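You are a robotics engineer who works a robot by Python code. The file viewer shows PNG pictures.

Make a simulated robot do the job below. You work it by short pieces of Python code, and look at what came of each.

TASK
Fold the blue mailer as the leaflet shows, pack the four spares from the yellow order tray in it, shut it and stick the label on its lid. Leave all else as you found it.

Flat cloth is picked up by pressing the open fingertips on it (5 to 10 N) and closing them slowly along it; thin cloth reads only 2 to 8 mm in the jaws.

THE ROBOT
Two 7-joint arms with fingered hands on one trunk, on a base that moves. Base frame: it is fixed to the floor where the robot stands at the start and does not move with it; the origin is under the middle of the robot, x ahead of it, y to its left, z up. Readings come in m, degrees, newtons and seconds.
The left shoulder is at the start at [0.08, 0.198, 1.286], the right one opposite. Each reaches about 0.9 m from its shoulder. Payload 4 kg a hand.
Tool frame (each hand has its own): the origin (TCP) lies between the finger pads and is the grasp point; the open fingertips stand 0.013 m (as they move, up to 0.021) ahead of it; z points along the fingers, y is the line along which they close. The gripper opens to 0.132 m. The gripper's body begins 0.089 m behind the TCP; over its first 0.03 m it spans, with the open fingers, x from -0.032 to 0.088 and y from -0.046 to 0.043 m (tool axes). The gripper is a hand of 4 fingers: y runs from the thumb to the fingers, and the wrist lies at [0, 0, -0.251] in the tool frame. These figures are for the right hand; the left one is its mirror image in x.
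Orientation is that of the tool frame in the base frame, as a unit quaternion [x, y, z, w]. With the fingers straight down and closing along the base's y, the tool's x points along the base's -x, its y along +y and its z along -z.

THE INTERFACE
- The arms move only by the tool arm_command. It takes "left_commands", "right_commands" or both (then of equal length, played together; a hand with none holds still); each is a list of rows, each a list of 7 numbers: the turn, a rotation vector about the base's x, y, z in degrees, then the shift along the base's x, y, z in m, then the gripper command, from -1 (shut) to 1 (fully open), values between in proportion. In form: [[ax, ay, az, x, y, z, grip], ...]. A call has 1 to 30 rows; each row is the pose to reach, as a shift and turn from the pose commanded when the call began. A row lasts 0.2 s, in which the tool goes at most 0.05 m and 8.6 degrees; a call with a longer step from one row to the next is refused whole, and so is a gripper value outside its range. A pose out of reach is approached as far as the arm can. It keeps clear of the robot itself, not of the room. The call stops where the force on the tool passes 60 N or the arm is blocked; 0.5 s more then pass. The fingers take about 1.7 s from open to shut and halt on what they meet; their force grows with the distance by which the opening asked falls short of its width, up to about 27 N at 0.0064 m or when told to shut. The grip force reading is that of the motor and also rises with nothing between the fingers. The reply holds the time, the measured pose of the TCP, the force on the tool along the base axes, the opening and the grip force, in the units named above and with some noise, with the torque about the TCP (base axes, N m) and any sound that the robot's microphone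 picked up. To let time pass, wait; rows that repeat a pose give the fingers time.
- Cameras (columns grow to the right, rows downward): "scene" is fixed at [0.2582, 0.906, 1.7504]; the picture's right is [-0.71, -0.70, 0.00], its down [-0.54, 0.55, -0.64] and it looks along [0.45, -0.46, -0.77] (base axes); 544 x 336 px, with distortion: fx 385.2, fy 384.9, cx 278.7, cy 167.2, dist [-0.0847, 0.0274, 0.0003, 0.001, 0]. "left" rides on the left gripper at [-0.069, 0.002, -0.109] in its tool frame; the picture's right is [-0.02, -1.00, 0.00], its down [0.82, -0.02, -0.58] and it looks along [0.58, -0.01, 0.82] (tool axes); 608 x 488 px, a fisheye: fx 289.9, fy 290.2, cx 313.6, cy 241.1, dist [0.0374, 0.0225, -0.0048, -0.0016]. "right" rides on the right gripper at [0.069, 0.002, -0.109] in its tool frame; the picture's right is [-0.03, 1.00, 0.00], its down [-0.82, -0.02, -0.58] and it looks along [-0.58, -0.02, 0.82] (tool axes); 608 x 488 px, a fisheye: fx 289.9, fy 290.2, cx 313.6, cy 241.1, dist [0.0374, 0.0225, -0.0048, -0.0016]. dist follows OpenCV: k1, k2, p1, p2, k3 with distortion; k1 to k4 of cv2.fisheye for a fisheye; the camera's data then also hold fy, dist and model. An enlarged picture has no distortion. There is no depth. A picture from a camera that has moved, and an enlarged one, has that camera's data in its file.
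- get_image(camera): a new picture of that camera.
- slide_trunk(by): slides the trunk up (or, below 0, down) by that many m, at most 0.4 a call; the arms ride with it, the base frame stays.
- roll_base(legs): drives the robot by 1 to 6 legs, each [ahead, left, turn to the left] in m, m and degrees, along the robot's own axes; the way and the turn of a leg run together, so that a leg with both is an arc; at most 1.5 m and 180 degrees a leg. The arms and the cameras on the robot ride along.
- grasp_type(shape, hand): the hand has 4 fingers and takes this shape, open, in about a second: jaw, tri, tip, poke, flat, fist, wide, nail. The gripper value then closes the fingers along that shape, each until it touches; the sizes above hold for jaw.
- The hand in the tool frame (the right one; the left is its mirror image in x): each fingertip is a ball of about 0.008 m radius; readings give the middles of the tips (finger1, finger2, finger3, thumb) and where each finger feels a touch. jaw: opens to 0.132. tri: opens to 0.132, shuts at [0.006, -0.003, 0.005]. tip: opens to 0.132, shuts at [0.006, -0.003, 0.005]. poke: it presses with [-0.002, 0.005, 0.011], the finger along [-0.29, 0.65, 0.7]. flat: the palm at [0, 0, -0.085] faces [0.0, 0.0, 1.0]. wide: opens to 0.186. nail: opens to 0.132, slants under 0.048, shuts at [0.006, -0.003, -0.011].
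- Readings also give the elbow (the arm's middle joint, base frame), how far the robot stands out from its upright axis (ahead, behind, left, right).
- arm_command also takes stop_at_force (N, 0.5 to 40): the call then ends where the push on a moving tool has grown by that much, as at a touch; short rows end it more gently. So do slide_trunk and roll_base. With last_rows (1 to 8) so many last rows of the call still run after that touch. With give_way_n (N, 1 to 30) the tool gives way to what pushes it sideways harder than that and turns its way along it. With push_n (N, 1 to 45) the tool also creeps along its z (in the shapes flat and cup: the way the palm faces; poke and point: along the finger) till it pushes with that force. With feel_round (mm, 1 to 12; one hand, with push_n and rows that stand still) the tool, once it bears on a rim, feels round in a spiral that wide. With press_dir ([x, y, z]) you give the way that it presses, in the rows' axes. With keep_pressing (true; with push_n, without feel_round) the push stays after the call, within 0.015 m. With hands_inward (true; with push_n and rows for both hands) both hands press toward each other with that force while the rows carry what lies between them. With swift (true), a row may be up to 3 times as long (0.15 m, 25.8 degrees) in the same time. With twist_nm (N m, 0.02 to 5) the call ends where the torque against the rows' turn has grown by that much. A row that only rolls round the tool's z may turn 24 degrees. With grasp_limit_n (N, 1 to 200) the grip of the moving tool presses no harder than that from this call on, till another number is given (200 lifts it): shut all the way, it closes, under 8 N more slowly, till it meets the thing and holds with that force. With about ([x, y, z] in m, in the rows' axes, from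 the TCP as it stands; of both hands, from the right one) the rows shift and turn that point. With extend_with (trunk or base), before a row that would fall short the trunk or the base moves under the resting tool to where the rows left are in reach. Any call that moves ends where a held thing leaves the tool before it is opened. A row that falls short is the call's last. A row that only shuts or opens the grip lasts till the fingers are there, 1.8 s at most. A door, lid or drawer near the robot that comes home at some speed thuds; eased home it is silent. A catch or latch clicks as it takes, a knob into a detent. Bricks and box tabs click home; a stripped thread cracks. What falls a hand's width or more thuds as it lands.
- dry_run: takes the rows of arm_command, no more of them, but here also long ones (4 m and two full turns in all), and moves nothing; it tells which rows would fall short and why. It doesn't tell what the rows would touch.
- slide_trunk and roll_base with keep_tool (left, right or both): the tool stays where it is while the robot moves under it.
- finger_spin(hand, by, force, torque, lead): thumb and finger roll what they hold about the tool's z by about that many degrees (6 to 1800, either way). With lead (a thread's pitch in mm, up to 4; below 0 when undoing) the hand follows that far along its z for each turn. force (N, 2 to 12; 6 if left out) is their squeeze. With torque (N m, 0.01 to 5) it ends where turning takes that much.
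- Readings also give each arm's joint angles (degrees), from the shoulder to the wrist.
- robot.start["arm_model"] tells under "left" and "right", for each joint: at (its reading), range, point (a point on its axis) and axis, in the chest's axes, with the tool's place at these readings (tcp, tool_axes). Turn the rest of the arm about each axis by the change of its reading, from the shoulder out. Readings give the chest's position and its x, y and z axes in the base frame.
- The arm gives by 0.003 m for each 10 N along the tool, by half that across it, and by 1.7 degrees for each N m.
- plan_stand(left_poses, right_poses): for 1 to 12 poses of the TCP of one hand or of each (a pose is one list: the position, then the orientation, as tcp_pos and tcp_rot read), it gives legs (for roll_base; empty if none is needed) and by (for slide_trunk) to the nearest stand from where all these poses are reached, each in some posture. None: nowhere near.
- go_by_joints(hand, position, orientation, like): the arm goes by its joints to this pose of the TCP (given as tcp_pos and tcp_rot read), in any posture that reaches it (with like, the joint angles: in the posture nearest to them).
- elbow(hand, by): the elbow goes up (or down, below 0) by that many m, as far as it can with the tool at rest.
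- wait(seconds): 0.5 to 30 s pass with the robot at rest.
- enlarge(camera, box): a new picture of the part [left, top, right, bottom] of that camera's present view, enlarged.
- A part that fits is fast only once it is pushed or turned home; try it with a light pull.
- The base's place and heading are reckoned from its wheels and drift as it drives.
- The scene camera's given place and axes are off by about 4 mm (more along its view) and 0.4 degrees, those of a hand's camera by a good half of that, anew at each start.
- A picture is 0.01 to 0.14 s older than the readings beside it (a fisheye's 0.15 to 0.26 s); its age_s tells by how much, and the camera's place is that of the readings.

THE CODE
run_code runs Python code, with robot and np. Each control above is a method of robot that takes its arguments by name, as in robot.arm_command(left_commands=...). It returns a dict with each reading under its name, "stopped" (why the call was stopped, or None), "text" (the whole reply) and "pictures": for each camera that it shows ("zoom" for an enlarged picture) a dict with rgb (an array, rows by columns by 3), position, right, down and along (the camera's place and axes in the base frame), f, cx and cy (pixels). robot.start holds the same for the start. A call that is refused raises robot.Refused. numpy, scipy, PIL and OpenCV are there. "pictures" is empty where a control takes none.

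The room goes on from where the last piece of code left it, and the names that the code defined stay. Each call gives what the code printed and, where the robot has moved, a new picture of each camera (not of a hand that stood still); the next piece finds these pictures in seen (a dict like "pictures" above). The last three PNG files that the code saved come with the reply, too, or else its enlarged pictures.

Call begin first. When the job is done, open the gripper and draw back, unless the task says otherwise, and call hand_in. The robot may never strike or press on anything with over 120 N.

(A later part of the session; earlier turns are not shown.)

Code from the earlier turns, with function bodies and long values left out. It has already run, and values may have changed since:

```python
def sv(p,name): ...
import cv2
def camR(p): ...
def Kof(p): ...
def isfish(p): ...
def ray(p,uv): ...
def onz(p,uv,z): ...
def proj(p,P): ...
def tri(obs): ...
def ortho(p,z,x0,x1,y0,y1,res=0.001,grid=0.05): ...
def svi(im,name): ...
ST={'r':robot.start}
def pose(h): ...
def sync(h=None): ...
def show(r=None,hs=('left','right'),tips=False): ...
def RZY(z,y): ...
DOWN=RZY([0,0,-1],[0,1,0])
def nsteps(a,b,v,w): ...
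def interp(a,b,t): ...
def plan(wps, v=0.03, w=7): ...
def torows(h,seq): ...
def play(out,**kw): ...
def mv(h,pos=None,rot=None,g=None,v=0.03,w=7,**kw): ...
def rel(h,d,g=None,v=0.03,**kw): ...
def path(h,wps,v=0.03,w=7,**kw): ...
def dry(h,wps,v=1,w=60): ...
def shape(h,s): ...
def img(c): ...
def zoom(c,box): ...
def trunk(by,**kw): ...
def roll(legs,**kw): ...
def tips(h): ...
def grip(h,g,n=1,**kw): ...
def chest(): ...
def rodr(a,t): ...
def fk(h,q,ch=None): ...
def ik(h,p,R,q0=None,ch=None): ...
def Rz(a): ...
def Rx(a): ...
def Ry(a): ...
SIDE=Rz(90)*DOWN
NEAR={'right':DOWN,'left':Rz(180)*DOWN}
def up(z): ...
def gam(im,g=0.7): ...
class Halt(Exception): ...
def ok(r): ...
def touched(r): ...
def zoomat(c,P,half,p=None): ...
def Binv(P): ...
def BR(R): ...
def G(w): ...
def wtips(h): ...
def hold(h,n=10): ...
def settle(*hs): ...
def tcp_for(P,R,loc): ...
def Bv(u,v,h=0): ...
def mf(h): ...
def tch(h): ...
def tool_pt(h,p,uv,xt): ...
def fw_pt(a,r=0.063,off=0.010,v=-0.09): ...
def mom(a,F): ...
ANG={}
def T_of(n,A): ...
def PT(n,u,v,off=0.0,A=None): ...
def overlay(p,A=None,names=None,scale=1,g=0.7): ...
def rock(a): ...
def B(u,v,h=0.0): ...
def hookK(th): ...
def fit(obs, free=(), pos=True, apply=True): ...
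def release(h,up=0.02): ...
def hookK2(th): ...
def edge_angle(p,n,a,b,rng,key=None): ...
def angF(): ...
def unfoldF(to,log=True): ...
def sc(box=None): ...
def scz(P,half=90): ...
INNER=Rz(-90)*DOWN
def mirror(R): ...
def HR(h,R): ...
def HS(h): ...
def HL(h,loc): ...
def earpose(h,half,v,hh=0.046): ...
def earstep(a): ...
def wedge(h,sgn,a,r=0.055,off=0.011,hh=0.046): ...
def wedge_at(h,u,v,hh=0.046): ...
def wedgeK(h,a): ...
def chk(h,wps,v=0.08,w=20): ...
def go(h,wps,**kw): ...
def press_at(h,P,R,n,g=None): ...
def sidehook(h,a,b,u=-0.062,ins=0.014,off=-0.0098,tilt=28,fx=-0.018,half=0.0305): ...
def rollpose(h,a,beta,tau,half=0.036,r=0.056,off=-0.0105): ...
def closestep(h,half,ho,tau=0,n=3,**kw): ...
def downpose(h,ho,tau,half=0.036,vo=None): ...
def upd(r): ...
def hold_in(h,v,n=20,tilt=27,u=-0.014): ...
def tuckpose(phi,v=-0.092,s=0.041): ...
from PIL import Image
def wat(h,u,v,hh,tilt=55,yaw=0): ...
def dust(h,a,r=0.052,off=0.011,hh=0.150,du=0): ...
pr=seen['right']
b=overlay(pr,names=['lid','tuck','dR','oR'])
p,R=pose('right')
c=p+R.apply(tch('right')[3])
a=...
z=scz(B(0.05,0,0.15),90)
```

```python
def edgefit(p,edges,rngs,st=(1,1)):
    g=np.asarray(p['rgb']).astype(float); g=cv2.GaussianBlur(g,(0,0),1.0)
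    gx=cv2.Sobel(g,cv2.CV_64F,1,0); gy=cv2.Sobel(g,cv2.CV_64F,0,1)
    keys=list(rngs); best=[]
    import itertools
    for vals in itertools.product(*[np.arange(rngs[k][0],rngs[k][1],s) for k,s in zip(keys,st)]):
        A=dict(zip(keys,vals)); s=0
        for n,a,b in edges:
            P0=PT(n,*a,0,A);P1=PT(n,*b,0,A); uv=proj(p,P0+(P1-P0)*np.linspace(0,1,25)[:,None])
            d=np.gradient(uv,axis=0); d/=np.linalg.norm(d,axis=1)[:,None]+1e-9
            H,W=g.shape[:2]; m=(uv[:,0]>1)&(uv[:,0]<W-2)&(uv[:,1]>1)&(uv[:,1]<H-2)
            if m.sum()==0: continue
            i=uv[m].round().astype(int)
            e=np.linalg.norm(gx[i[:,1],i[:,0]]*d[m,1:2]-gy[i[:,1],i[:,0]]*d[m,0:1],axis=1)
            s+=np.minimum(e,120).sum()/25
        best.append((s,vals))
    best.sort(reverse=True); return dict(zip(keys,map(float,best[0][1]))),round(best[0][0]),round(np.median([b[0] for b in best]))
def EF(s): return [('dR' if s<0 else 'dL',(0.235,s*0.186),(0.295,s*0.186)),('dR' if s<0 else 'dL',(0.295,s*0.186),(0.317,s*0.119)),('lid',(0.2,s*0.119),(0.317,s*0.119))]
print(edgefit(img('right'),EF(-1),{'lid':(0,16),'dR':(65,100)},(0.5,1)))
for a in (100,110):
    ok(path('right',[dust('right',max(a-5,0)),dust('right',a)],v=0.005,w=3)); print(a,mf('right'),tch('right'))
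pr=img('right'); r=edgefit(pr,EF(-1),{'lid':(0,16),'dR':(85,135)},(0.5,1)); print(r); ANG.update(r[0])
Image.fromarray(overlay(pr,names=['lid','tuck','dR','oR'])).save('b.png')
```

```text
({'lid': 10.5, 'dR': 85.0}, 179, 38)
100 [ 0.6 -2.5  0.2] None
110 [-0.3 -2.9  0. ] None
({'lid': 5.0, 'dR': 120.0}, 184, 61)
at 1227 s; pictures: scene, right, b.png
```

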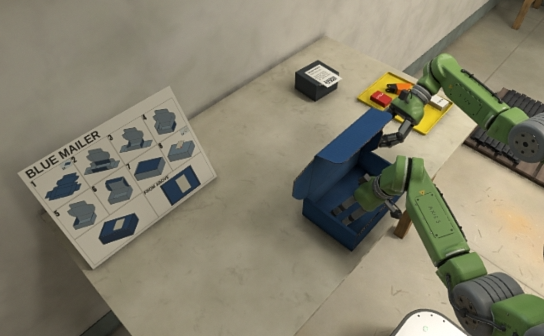

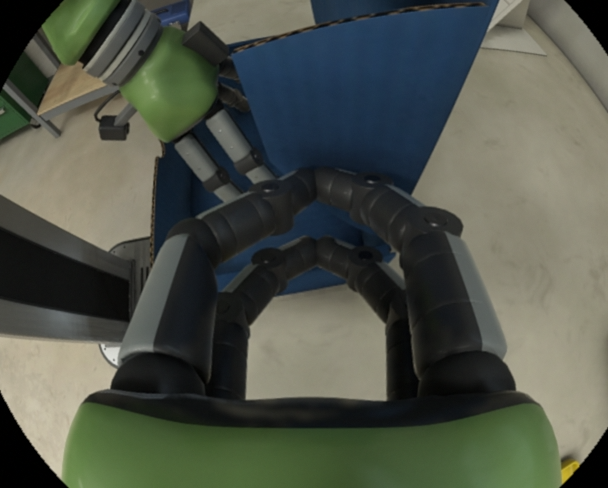

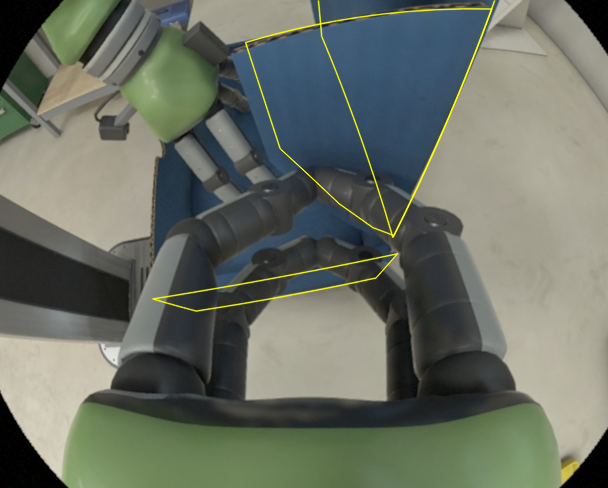

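```python
ok(path('right',[dust('right',114),dust('right',118)],v=0.004,w=3)); print(mf('right'))
pr=img('right'); r=edgefit(pr,EF(-1)[:1]+EF(-1)[2:],{'lid':(0,16),'dR':(95,135)},(0.5,1)); print(r)
go('right',[dust('right',100),wat('right',0.035,0.16,0.15,54,-10),wat('right',0.03,0.20,0.16,54,-10)],v=0.008)
pr=img('right'); r=edgefit(pr,EF(-1),{'lid':(-4,12),'dR':(65,110)},(0.5,1)); print(r); ANG.update(r[0])
Image.fromarray(overlay(pr,names=['lid','tuck','dR','oR'])).save('b.png')
z=scz(B(0.05,0,0.15),90); Image.fromarray(overlay(z,names=['lid','tuck','dL','dR'])).save('a.png')
```

```text
[-0.5 -3.4  0.9]
({'lid': 3.5, 'dR': 116.0}, 177, 42)
({'lid': 3.5, 'dR': 85.0}, 151, 49)
at 1231 s; pictures: scene, right, b.png, a.png
```

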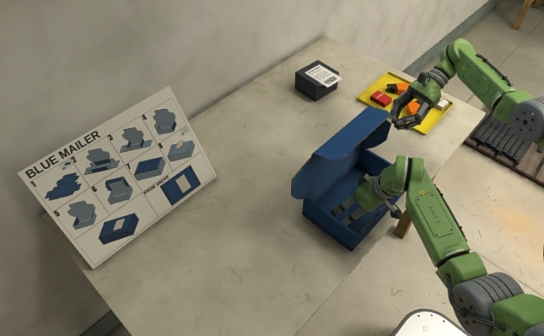

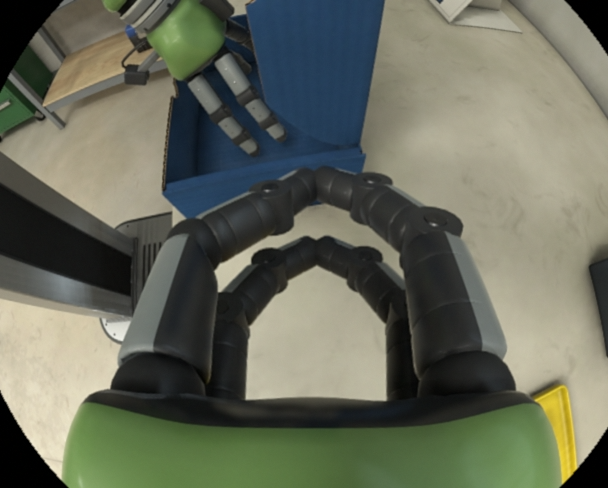

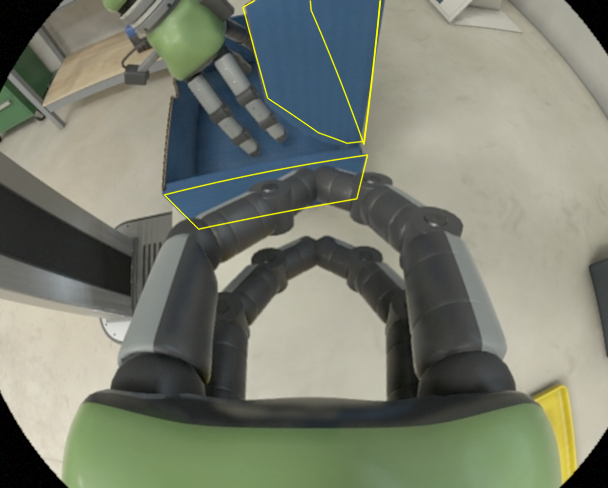

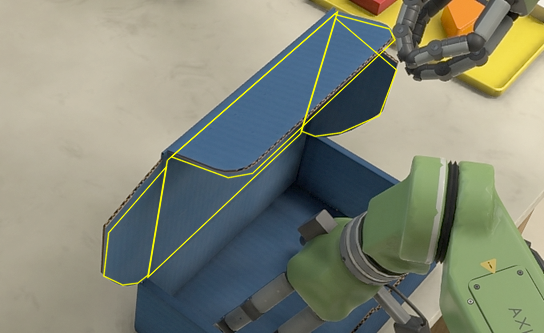

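```python
ANG.update(lid=2.8,dR=86,tuck=71)
release('left',0.03)
def inpose(h,u,v,hh,tilt=27):
    R=HR(h,Ry(-tilt)*DOWN); return tcp_for(B(u,v,hh),R,HL(h,[0.018,0,0.005])),R
go('left',[inpose('left',-0.014,0.025,0.065),inpose('left',-0.04,0.025,0.13),inpose('left',-0.07,0.10,0.19)],v=0.02)
wl=[wat('left',-0.03,0.21,0.22,45,-15)+(-1,), wat('left',0.02,0.225,0.24,54,-18), wat('left',0.115,0.225,0.225,54,-18), wat('left',0.135,0.21,0.16,54,-18), wat('left',0.13,0.171,0.15,54,-14)]
print(dry('left',wl+[dust('left',a) for a in range(0,125,30)]))
wr=[wat('right',-0.03,0.20,0.19,45,-10), inpose('right',-0.06,-0.12,0.19), inpose('right',-0.05,-0.02,0.16),inpose('right',-0.034,-0.02,0.13),inpose('right',-0.014,-0.02,0.02)]
print(dry('right',wr))
```

```text
every row is in reach
left fingertips at the last pose, as now bent (base frame): [[0.651, 0.414, 1.002], [0.646, 0.435, 0.973], [0.502, 0.403, 0.972], [0.506, 0.382, 1.002]]
every row is in reach
right fingertips at the last pose, as now bent (base frame): [[0.532, 0.281, 0.872], [0.564, 0.283, 0.888], [0.564, 0.274, 0.888], [0.532, 0.272, 0.872]]
at 1236 s; pictures: scene, left
```

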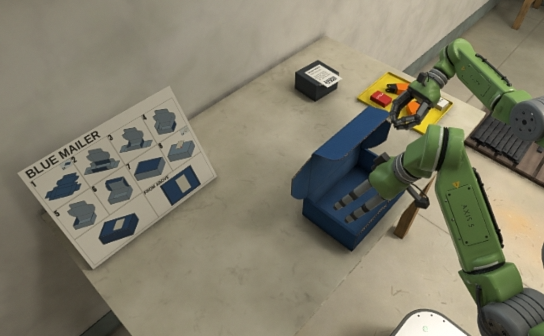

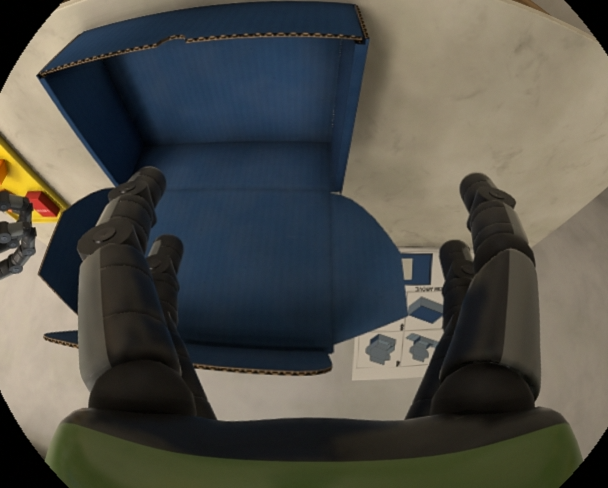

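```python
grip('left',-1,9)
go('left',wl,v=0.025,w=7)
go('right',wr[:3],v=0.025,w=7)
hold_in('right',-0.015)
z=scz(B(0.05,0,0.15),90); Image.fromarray(overlay(z,names=['lid','tuck','dL','dR','F'])).save('a.png')
```

```text
[[-0.0141  0.058   0.0109]
 [ 0.0179  0.0581  0.0267]
 [ 0.018  -0.0903  0.0268]
 [-0.0142 -0.091   0.0101]] [[0.0229, 0.0807, 0.0107], None, None, [0.022, -0.0805, 0.0111]]
at 1264 s; pictures: scene, right, left, a.png
```

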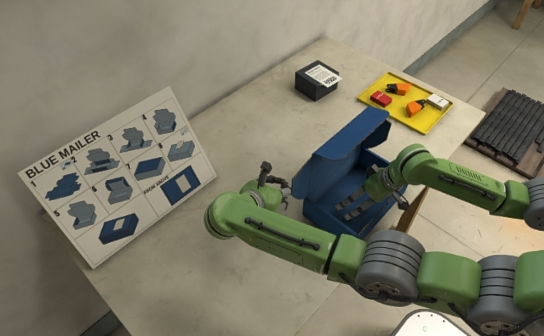

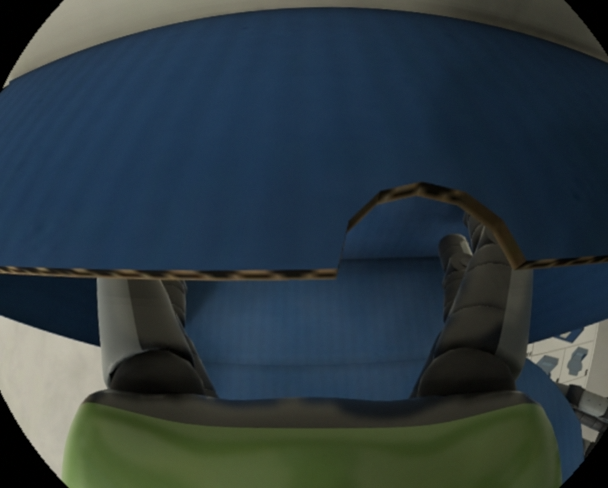

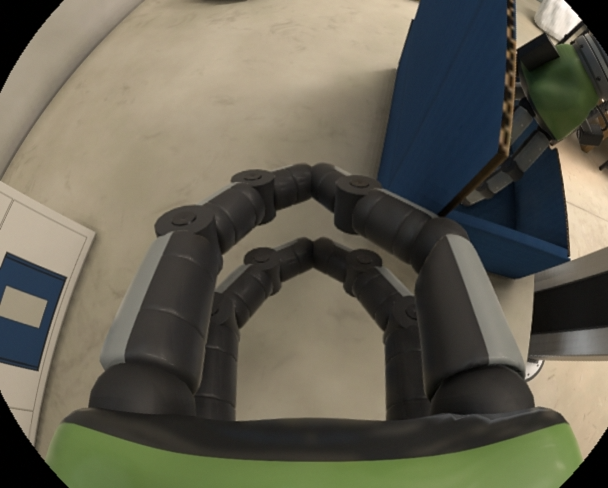

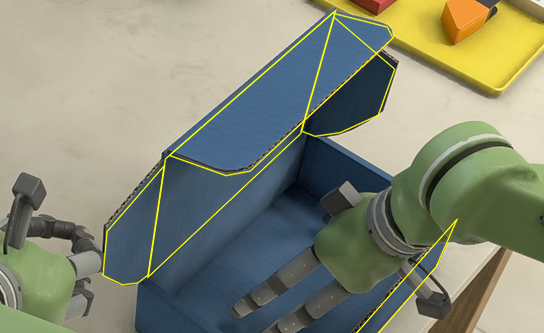

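```python
for a in (0,15,30,45,60,75,90,100,110):
    ok(path('left',[dust('left',max(a-6,0)),dust('left',a)],v=0.005,w=3)); print(a,mf('left'),tch('left'))
pl=img('left'); r=edgefit(pl,EF(1)[:1]+EF(1)[2:],{'lid':(0,16),'dL':(85,135)},(0.5,1)); print(r); ANG.update(r[0])
Image.fromarray(overlay(pl,names=['lid','tuck','dL','oL'])).save('b.png')
z=scz(B(0.05,0,0.15),90); Image.fromarray(overlay(z,names=['lid','tuck','dL','dR'])).save('a.png')
```

```text
0 [-0.4  2.9 -0.1] [None, None, None, [-0.0211, -0.0319, -0.0218]]
15 [ 1.4  2.1 -0.5] [None, None, None, [-0.0206, -0.0302, -0.0201]]
30 [1.5 1.8 0.3] [None, None, None, [-0.0206, -0.0288, -0.0174]]
45 [ 0.5  1.8 -0.1] [None, None, None, [-0.0206, -0.0264, -0.0147]]
60 [ 3.1  1.8 -1. ] None
75 [ 2.3  2.1 -0.3] None
90 [1.3 2.5 0.2] None
100 [0.8 2.4 0.4] None
110 [0.  2.4 0.7] None
({'lid': 3.5, 'dL': 110.0}, 157, 29)
at 1276 s; pictures: scene, left, b.png, a.png
```

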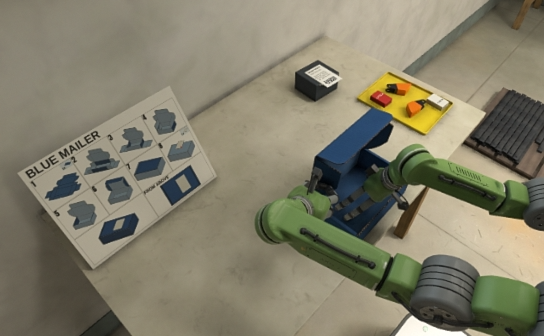

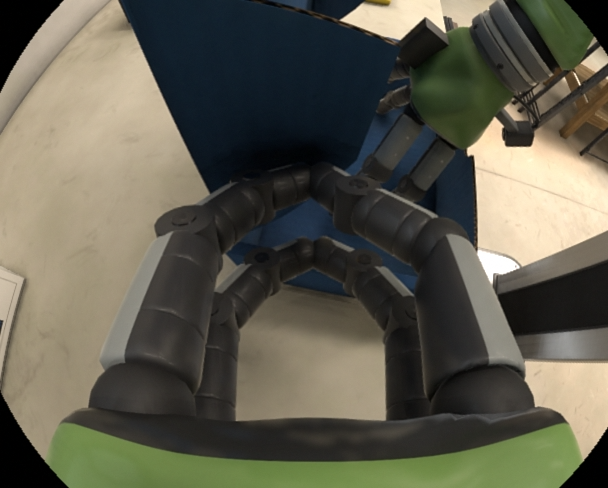

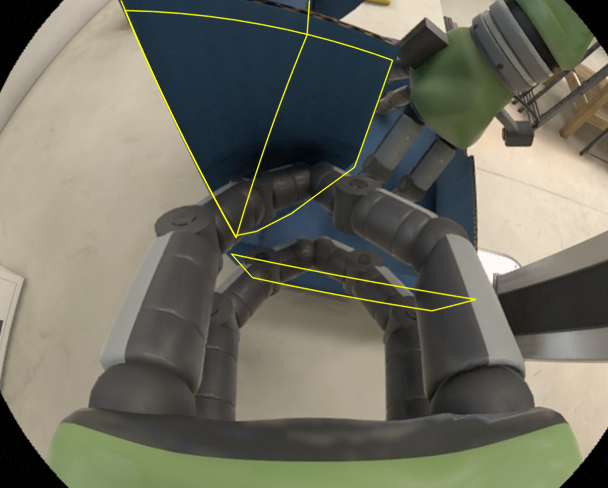

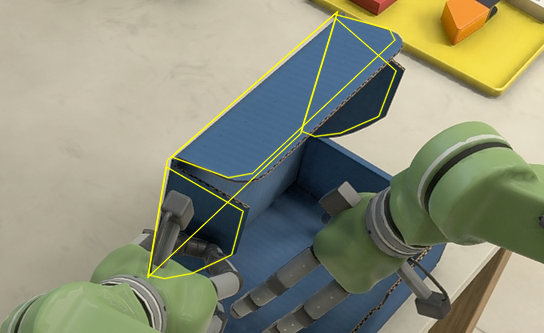

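```python
ok(path('left',[dust('left',116),dust('left',121)],v=0.004,w=3)); print(mf('left'))
go('left',[dust('left',100),wat('left',0.035,0.16,0.15,54,-10),wat('left',0.03,0.22,0.17,54,-10)],v=0.008)
pl=img('left'); r=edgefit(pl,EF(1),{'lid':(-4,12),'dL':(65,110)},(0.5,1)); print(r); ANG.update(r[0])
Image.fromarray(overlay(pl,names=['lid','tuck','dL','oL'])).save('b.png')
release('right',0.03)
go('right',[inpose('right',-0.014,-0.015,0.065),inpose('right',-0.04,-0.015,0.13),inpose('right',-0.09,-0.015,0.19)],v=0.02)
z=scz(B(0.05,0,0.15),90); Image.fromarray(overlay(z,names=['lid','tuck','dL','dR'])).save('a.png')
Image.fromarray(overlay(img('right'),scale=1.5)).save('c.png')
```

```text
[-0.3  2.8  0.9]
({'lid': 1.5, 'dL': 86.0}, 144, 39)
at 1285 s; pictures: scene, right, left, b.png, a.png, c.png
```

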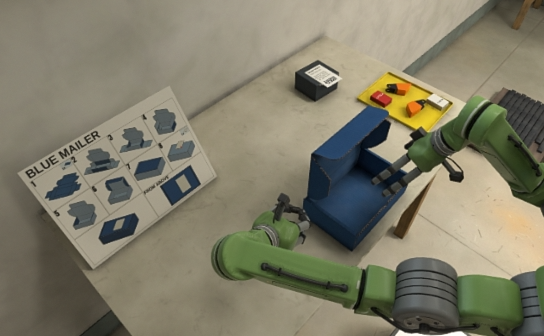

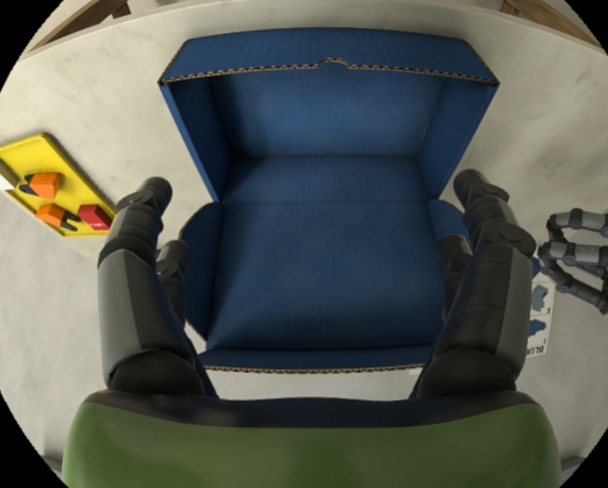

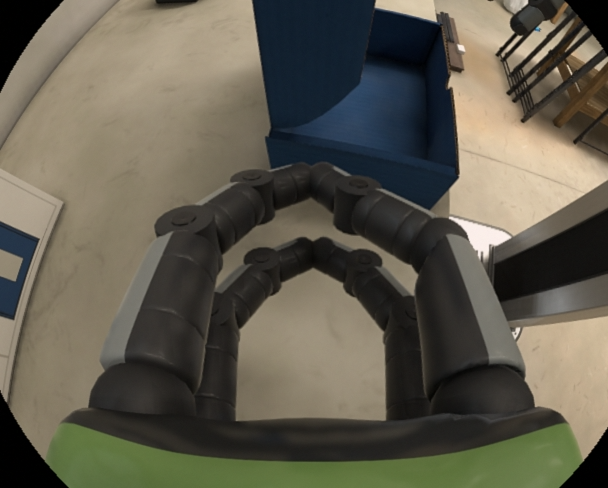

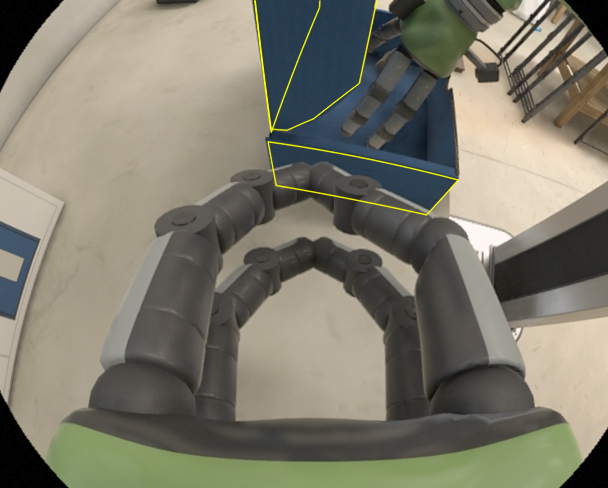

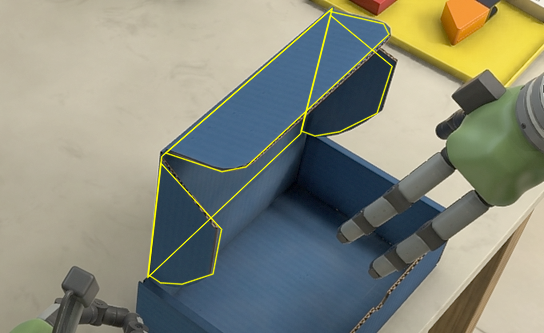

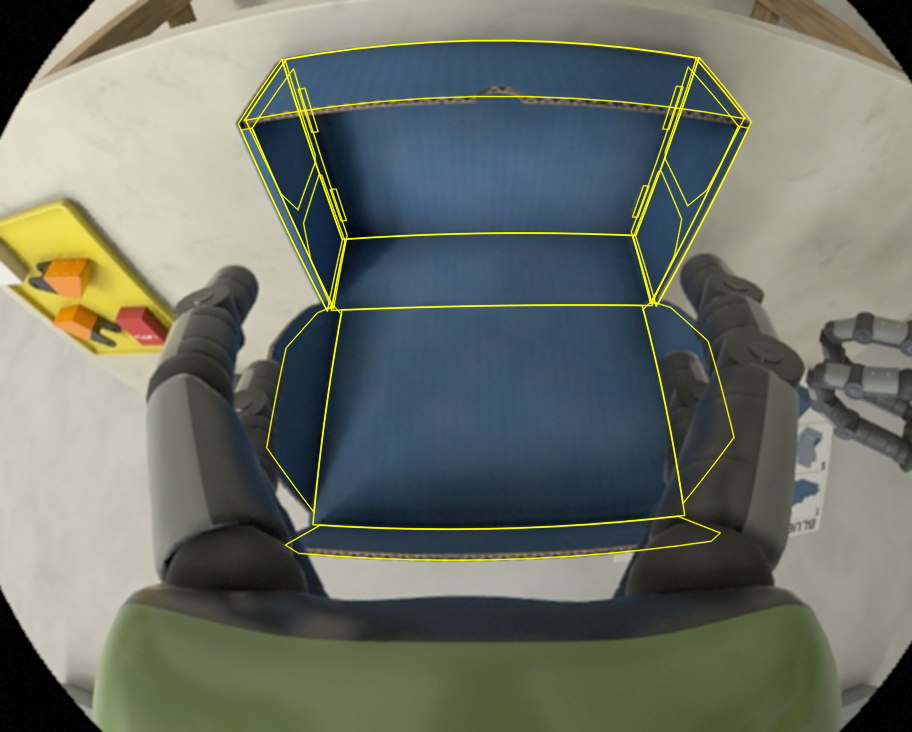

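```python
print(ST['r']['left_joint angles'],ST['r']['right_joint angles'])
wl=[wat('left',-0.02,0.28,0.22,40,-10),(np.array([0.42,0.72,1.10]),HR('left',Rz(-40)*INNER)),(np.array([0.28,0.88,1.10]),HR('left',Rz(-80)*INNER))]
print(dry('left',wl))
q=None
for p,R in wl:
    q,e=ik('left',p,R,q0=q); print(q.round(0),round(e,1))
print(INNER.as_matrix().round(2),SIDE.as_matrix().round(2),NEAR['right'].as_matrix().round(2),DOWN.as_matrix().round(2))
z=sc([340,55,480,141]); Image.fromarray(z['rgb']).save('a.png')
Image.fromarray(ortho(z,0.87,0.5,0.9,-0.38,0.0,0.0006,0.05)).save('b.png')
```

```text
[29.7, -3.9, 73.8, 24.1, 104.0, -135.6, 43.5] [-35.8, -28.9, 62.9, 98.5, 38.5, -140.1, -10.5]
left hand would fall short: row 2, 3 (row 2: joint 3, 6 at its end (1 is at the shoulder); short by 0.136 m and 41.0 degrees; the last pose is in reach with the trunk moved by 0.05 m; with extend_with the robot looks for a place from which the rows are in reach)
left fingertips at the last pose, as now bent (base frame): [[0.298, 0.883, 1.095], [0.262, 0.886, 1.096], [0.261, 0.877, 1.096], [0.298, 0.874, 1.096]]
[  35.  -12.   94.   22.  108. -156.   59.] 0.0
[  36.  -31.   94.   64.   73. -163.   79.] 32.3
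[  67.  -15.   94.   43.   73. -163.   88.] 19.1
[[-0.  1.  0.]
 [ 1.  0.  0.]
 [ 0.  0. -1.]] [[-0. -1.  0.]
 [-1.  0.  0.]
 [-0.  0. -1.]] [[-1.  0.  0.]
 [ 0.  1.  0.]
 [ 0.  0. -1.]] [[-1.  0.  0.]
 [ 0.  1.  0.]
 [ 0.  0. -1.]]
at 1285 s; pictures: scene, a.png, b.png
```

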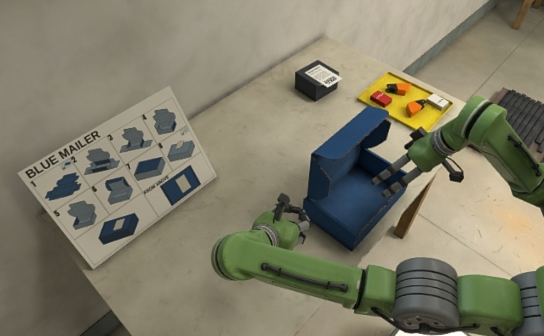

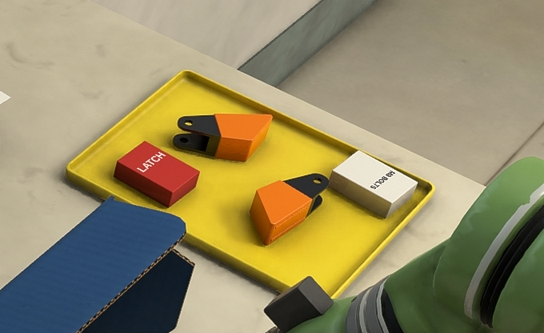

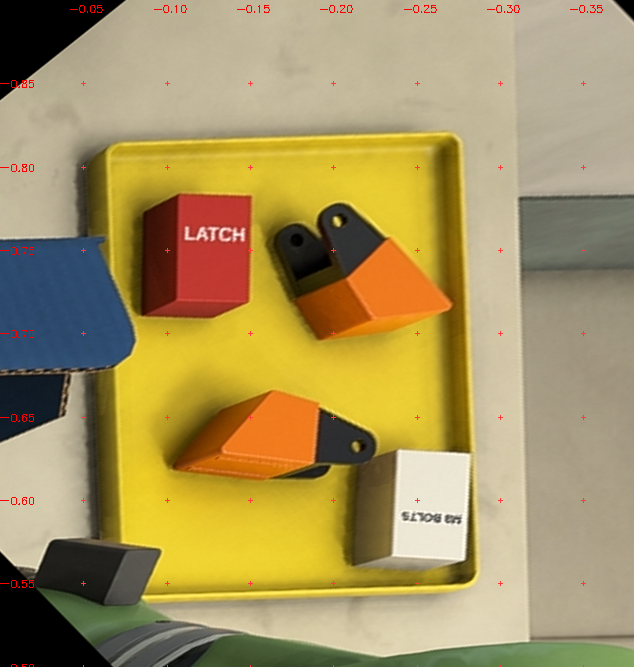

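```python
for nm,Rr in [('near40',Rz(-40)*DOWN),('near70',Rz(-70)*DOWN),('near0',DOWN),('near+20',Rz(20)*DOWN)]:
    wl=[wat('left',-0.02,0.28,0.22,40,-10),(np.array([0.47,0.72,1.08]),HR('left',Rz(-40)*DOWN)),(np.array([0.36,0.88,1.08]),HR('left',Rr))]
    print(nm,dry('left',wl)[:200])
    q=None
    for p,R in wl:
        q,e=ik('left',p,R,q0=q); print(q.round(0),round(e,1))
```

```text
near40 left hand would fall short: row 2, 3, 4 (row 2: joint 3, 6 at its end (1 is at the shoulder); short by 0.045 m and 23.0 degrees; another posture of the arm reaches the last pose; with extend_with the 
[  35.  -12.   94.   22.  108. -156.   59.] 0.0
[  32.  -14.   94.   39.   73. -163.   -7.] 6.5
[  57.   -1.   86.   33.   73. -163.  -32.] 0.0
near70 left hand would fall short: row 2, 3, 4 (row 2: joint 3, 6 at its end (1 is at the shoulder); short by 0.045 m and 23.0 degrees; another posture of the arm reaches the last pose; with extend_with the 
[  35.  -12.   94.   22.  108. -156.   59.] 0.0
[  32.  -14.   94.   39.   73. -163.   -7.] 6.5
[  57.   -1.   87.   32.   72. -162.   -4.] 0.0
near0 left hand would fall short: row 2, 3, 4 (row 2: joint 3, 6 at its end (1 is at the shoulder); short by 0.045 m and 23.0 degrees; another posture of the arm reaches the last pose; with extend_with the 
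[  35.  -12.   94.   22.  108. -156.   59.] 0.0
[  32.  -14.   94.   39.   73. -163.   -7.] 6.5
[  57.   -1.   86.   33.   73. -163.  -72.] 0.0
near+20 left hand would fall short: row 2, 3, 4 (row 2: joint 3, 6 at its end (1 is at the shoulder); short by 0.045 m and 23.0 degrees; another posture of the arm reaches the last pose; with extend_with the 
[  35.  -12.   94.   22.  108. -156.   59.] 0.0
[  32.  -14.   94.   39.   73. -163.   -7.] 6.5
[  57.   -1.   86.   33.   73. -163.  -92.] 0.0
at 1285 s; pictures: scene
```

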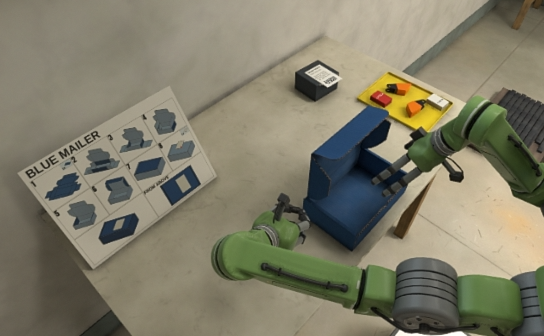

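```python
wl=[(B(-0.02,0.31,0.20),HR('left',Rz(-10)*Rx(30)*Rz(40)*INNER)) if False else wat('left',-0.01,0.29,0.21,35,-20),(np.array([0.53,0.70,1.06]),HR('left',Rz(-25)*Ry(-20)*Rz(-30)*DOWN)),(np.array([0.36,0.94,1.08]),HR('left',Rz(-60)*Ry(-25)*DOWN))]
print(dry('left',wl))
q=None
for p,R in wl:
    q,e=ik('left',p,R,q0=q); print(q.round(0),round(e,1))
# stand test for right arm
for bx,by in ((0.13,0.15),(0.16,0.15),(0.16,0.18),(0.19,0.18)):
    c,C=chest(); ch=(c+np.array([bx-0.034,by-0.298,0]),C)
    out=[]
    for p,R in [(np.array([0.75,-0.12,0.87]),DOWN),(np.array([0.74,-0.22,0.87]),Rz(30)*DOWN),(np.array([0.74,-0.22,0.87]),Ry(-20)*DOWN),(np.array([0.59,-0.24,0.87]),Ry(-20)*DOWN),inpose('right',-0.02,0.06,0.02,20),inpose('right',-0.05,0.06,0.17,20),inpose('right',-0.02,-0.06,0.02,20),inpose('right',-0.05,-0.06,0.17,20)]:
        q,e=ik('right',p,R,q0=[0,-10,60,60,60,-140,0],ch=ch); out.append(round(e,1))
    print(bx,by,out)
```

```text
every row is in reach
left fingertips at the last pose, as now bent (base frame): [[0.358, 0.924, 1.068], [0.372, 0.954, 1.084], [0.364, 0.958, 1.084], [0.35, 0.927, 1.068]]
[  34.  -18.   94.   32.   95. -146.   59.] 0.0
[  26.  -16.   70.   74.   52. -139.   -6.] 0.0
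[  61.   -5.   60.   75.   50. -135.  -39.] 0.0
0.13 0.15 [np.float64(0.0), np.float64(0.0), np.float64(0.0), np.float64(0.0), np.float64(0.0), np.float64(0.0), np.float64(0.0), np.float64(0.0)]
0.16 0.15 [np.float64(0.0), np.float64(0.0), np.float64(0.0), np.float64(0.0), np.float64(0.0), np.float64(0.0), np.float64(0.0), np.float64(0.0)]
0.16 0.18 [np.float64(0.0), np.float64(0.0), np.float64(0.0), np.float64(0.0), np.float64(0.0), np.float64(0.0), np.float64(0.0), np.float64(0.0)]
0.19 0.18 [np.float64(0.0), np.float64(0.0), np.float64(0.0), np.float64(0.0), np.float64(0.0), np.float64(0.0), np.float64(0.0), np.float64(0.0)]
at 1285 s; pictures: scene
```

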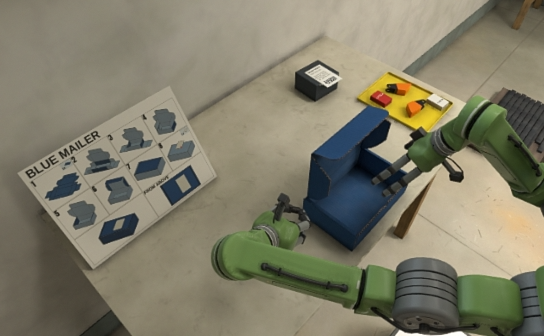

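```python
go('left',wl,v=0.035,w=7)
go('right',[inpose('right',-0.09,-0.12,0.20,22),(np.array([0.53,0.02,1.07]),Ry(-15)*DOWN)],v=0.03)
r=roll([[0.105,-0.148,0]]); robot.wait(seconds=1.5); upd(robot.wait(seconds=0.5)); sync(); show(); print(ST['r']['robot x, y, heading'])
```

```text
t 1297.8 stopped: None
  left [0.4596 0.7931 1.0798] z [ 0.2   0.38 -0.9 ] y [ 0.89 -0.46 -0.  ] F [-0.2, -0.5, 0.4] w 0.0 gf 27.1
  right [ 0.636  -0.1238  1.0702] z [ 0.26  0.   -0.97] y [-0.01  1.    0.  ] F [-0.5, 0.8, -0.7] w 0.1307 gf 0.0
  > left_mean force: [0.09, 0.06, 0.09]
  > right_mean force: [0.16, 0.27, -0.13]
  > stops so far: 2
[0.1345, 0.1547, 0.2]
at 1298 s; pictures: scene, right, left
```

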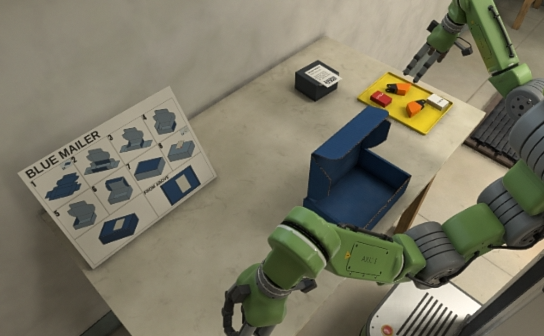

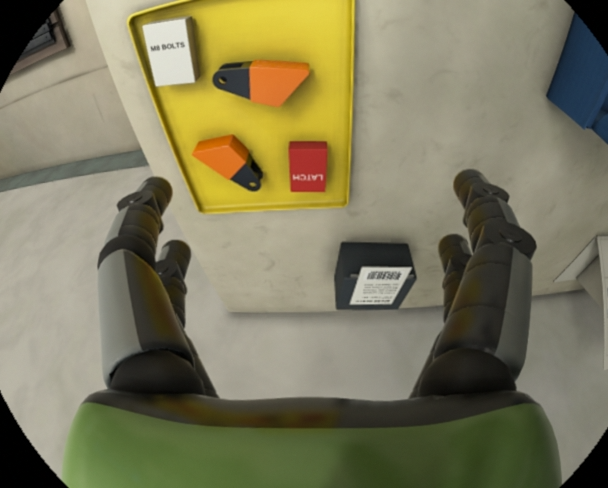

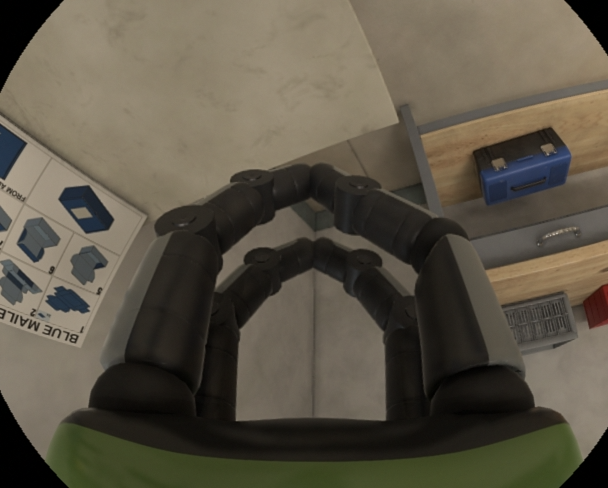

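```python
go('right',[(np.array([0.66,-0.10,0.99]),Ry(-3)*DOWN)],v=0.025); settle('right'); P1=img('right')
go('right',[(np.array([0.66,-0.24,0.99]),Ry(-3)*DOWN)],v=0.025); settle('right'); P2=img('right')
Image.fromarray(ortho(P1,0.885,0.52,0.84,-0.31,-0.03,0.0004,0.02)).save('a.png')
Image.fromarray(ortho(P2,0.885,0.52,0.84,-0.31,-0.03,0.0004,0.02)).save('b.png')
print(P1['position'],P2['position'])
```

```text
[ 0.5834 -0.0997  1.094 ] [ 0.5876 -0.2388  1.0951]
at 1302 s; pictures: scene, right, a.png, b.png
```

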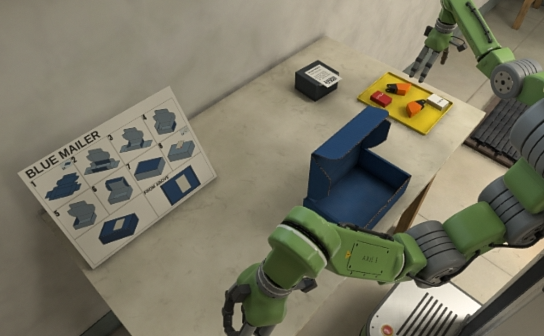

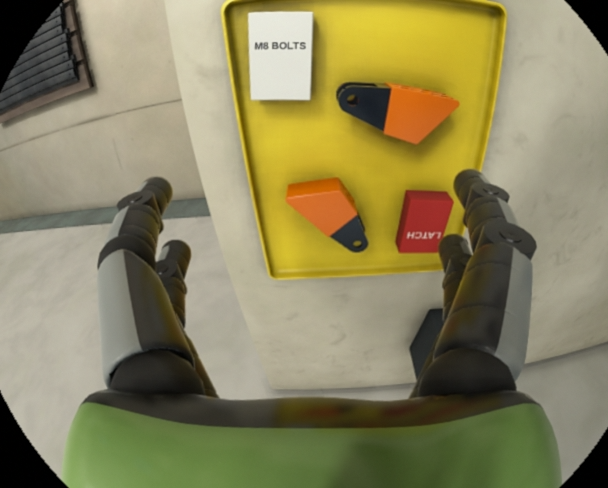

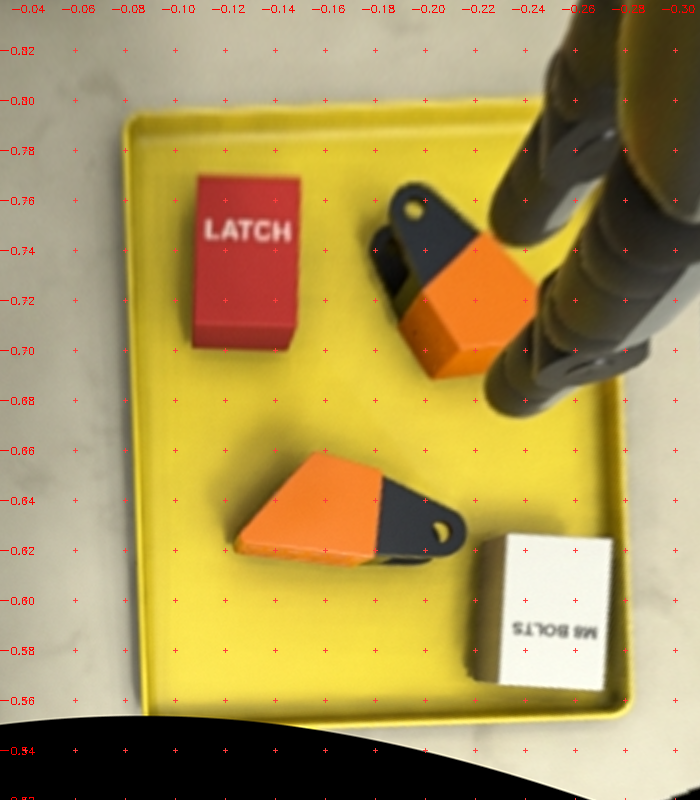

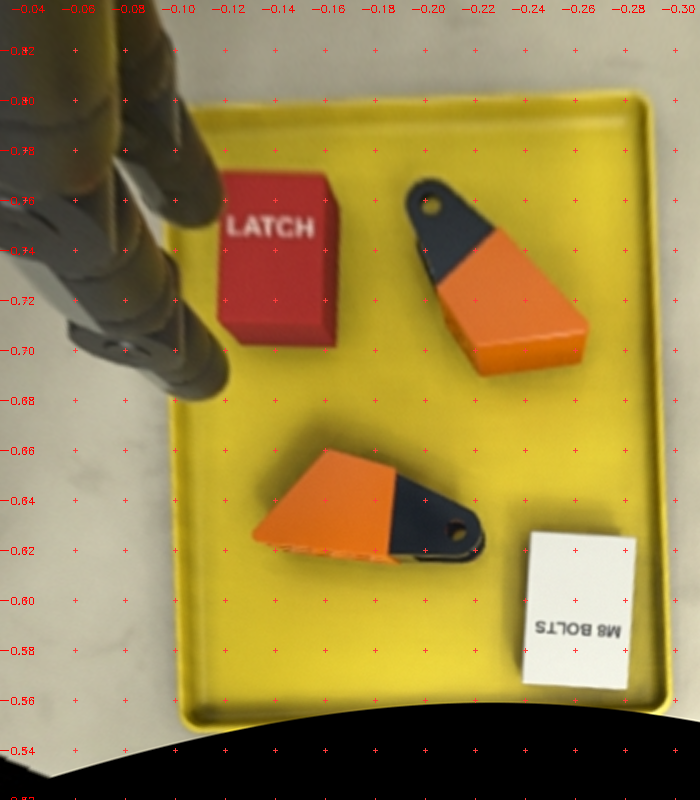

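```python
for zz in (0.873,0.877):
    a=ortho(P1,zz,0.54,0.81,-0.31,-0.08,0.0003,0.02).astype(float); b=ortho(P2,zz,0.54,0.81,-0.31,-0.08,0.0003,0.02).astype(float)
    Image.fromarray(((a+b)/2).astype(np.uint8)).save('o%d.png'%int(zz*1000))
for w in (0.06,0.05,0.04):
    grip('right',G(w),5); settle('right'); print(w,ST['r']['right_grip_width'],np.round(tips('right'),4).tolist())
```

```text
0.06 0.0604 [[0.0174, 0.0381, 0.0051], [-0.0181, 0.038, 0.0049], [-0.0177, -0.0377, 0.0048], [0.0176, -0.0381, 0.0048]]
0.05 0.0501 [[0.0183, 0.0322, 0.0054], [-0.0186, 0.033, 0.0057], [-0.0189, -0.0327, 0.0049], [0.0176, -0.0332, 0.0051]]
0.04 0.0399 [[0.0182, 0.0285, 0.0052], [-0.0179, 0.0276, 0.005], [-0.0183, -0.0266, 0.0051], [0.0186, -0.027, 0.0047]]
at 1309 s; pictures: scene, right, o873.png, o877.png
```

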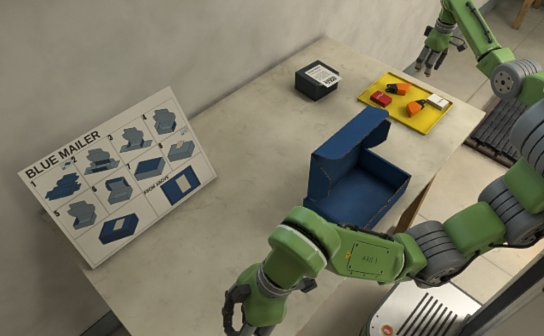

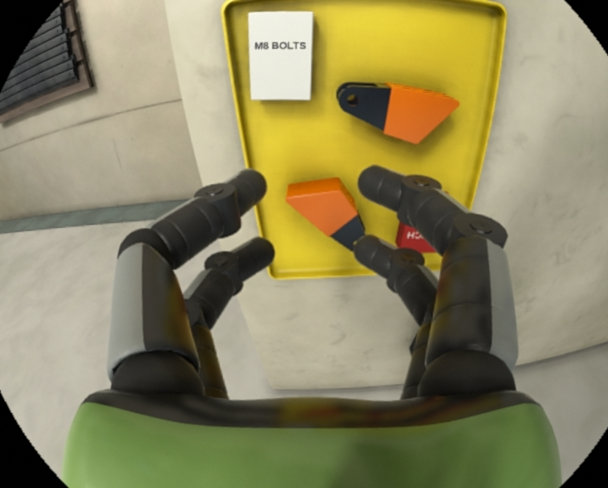

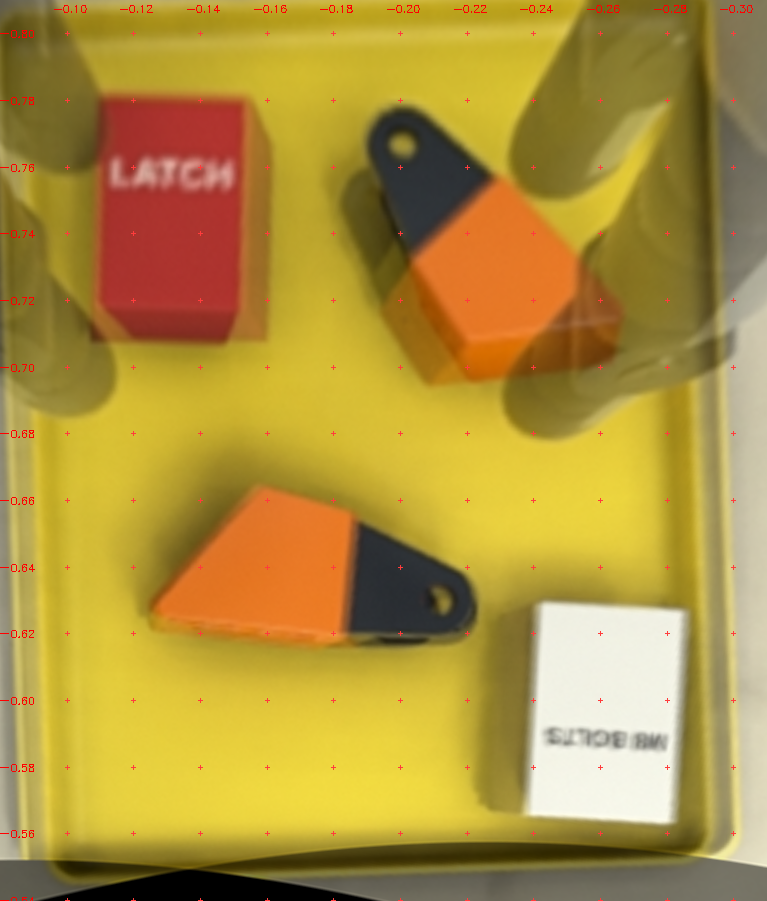

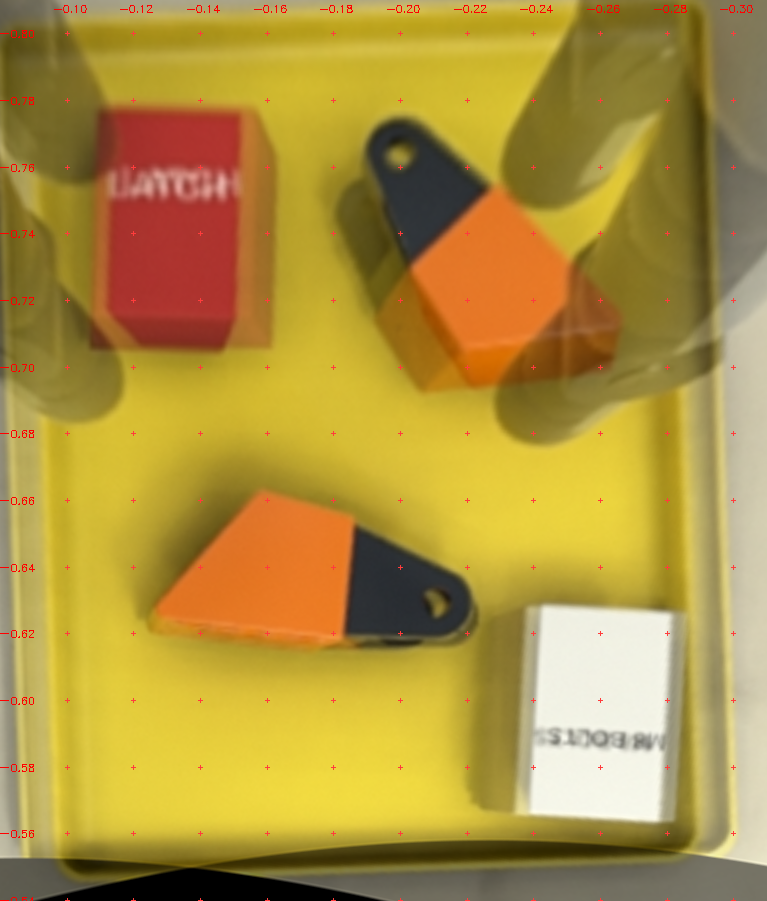

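```python
def gpose(xy,z,yaw,tilt):
    R=Rz(yaw)*Ry(-tilt)*DOWN; return tcp_for(np.array([xy[0],xy[1],z]),R,[0,0,0.005]),R
A=((0.6384,-0.1737),77,11); Bp=((0.7352,-0.2219),35,11)
def above(o,z): return gpose(o[0],z,o[1],o[2])
chk('right',[above(A,0.95),above(A,0.867),above(A,1.05),inpose('right',-0.06,-0.06,0.19,11),inpose('right',-0.018,-0.06,0.01,11)])
go('right',[above(A,0.95)+(G(0.064),),above(A,0.895)],v=0.025,w=8); settle('right')
def tipview(h='right',z=0.877,half=0.07):
    p=img(h); c=pose(h)[0]; x0,x1,y0,y1=c[0]-half,c[0]+half,c[1]-half,c[1]+half; res=0.0002
    im=np.ascontiguousarray(ortho(p,z,x0,x1,y0,y1,res,0.02))
    for t in wtips(h): cv2.circle(im,(int((y1-t[1])/res),int((x1-t[0])/res)),40,(0,255,0),1,cv2.LINE_AA)
    return im
Image.fromarray(tipview()).save('a.png')
```

```text
at 1312 s; pictures: scene, right, a.png
```

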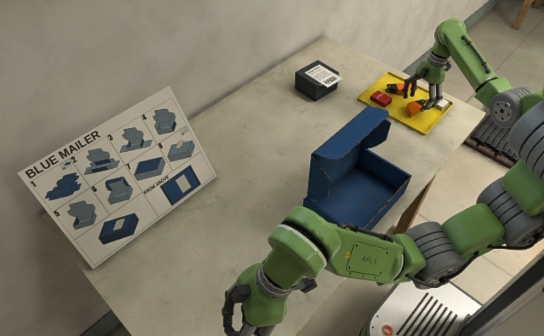

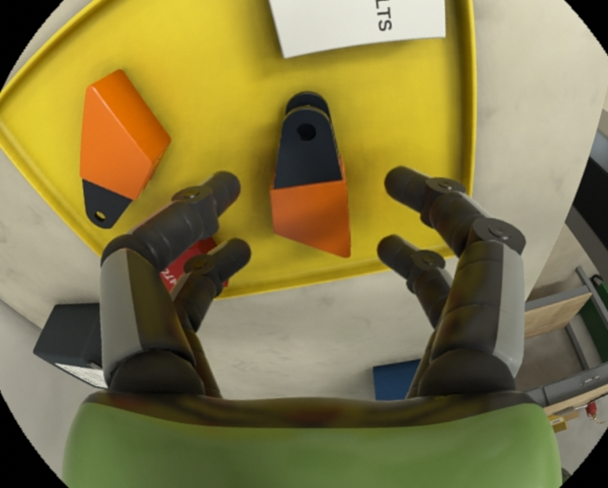

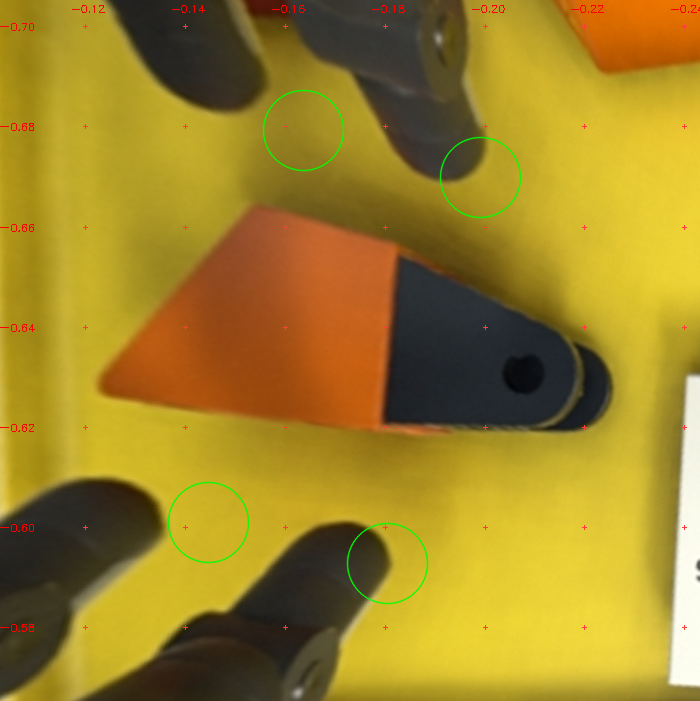

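```python
A=((0.6405,-0.1712),77,11)
r=path('right',[above(A,0.889),above(A,0.867)],v=0.004,stop_at_force=4); print(r['stopped']); settle('right'); print(wtips('right').round(4),mf('right'))
grip('right',-1,8,grasp_limit_n=15); settle('right'); print(ST['r']['right_grip_width'],tch('right'),mf('right'))
ok(rel('right',[0,0,0.04],v=0.008)); upd(robot.wait(seconds=1)); show()
```

```text
None
[[ 0.5977 -0.1813  0.8633]
 [ 0.6055 -0.1456  0.87  ]
 [ 0.684  -0.1639  0.8706]
 [ 0.675  -0.1992  0.8635]] [0.03 0.77 0.6 ]
0.033 [[0.017, 0.0178, 0.0059], [-0.0193, 0.0211, 0.0053], [-0.0191, -0.021, 0.0051], [0.0166, -0.0165, 0.0045]] [-0.12 -0.01  0.06]
t 1320.6 stopped: None
  left [0.459  0.794  1.0783] z [ 0.2   0.38 -0.9 ] y [ 0.89 -0.46 -0.  ] F [0.6, -0.2, 0.2] w 0.0 gf 27.0
  right [ 0.6415 -0.1724  0.9129] z [ 0.04  0.19 -0.98] y [-0.98  0.22  0.  ] F [-0.7, 0.6, -0.4] w 0.033 gf 10.8
  > left_mean force: [0.11, -0.17, 0.03]
  > right_mean force: [0.03, -0.05, -0.18]
  > right_touch: [[0.0168, 0.0177, 0.0056], [-0.0199, 0.021, 0.0043], [-0.0188, -0.0201, 0.0043], [0.0168, -0.0165, 0.0047]]
  > stops so far: 2
at 1321 s; pictures: scene, right
```

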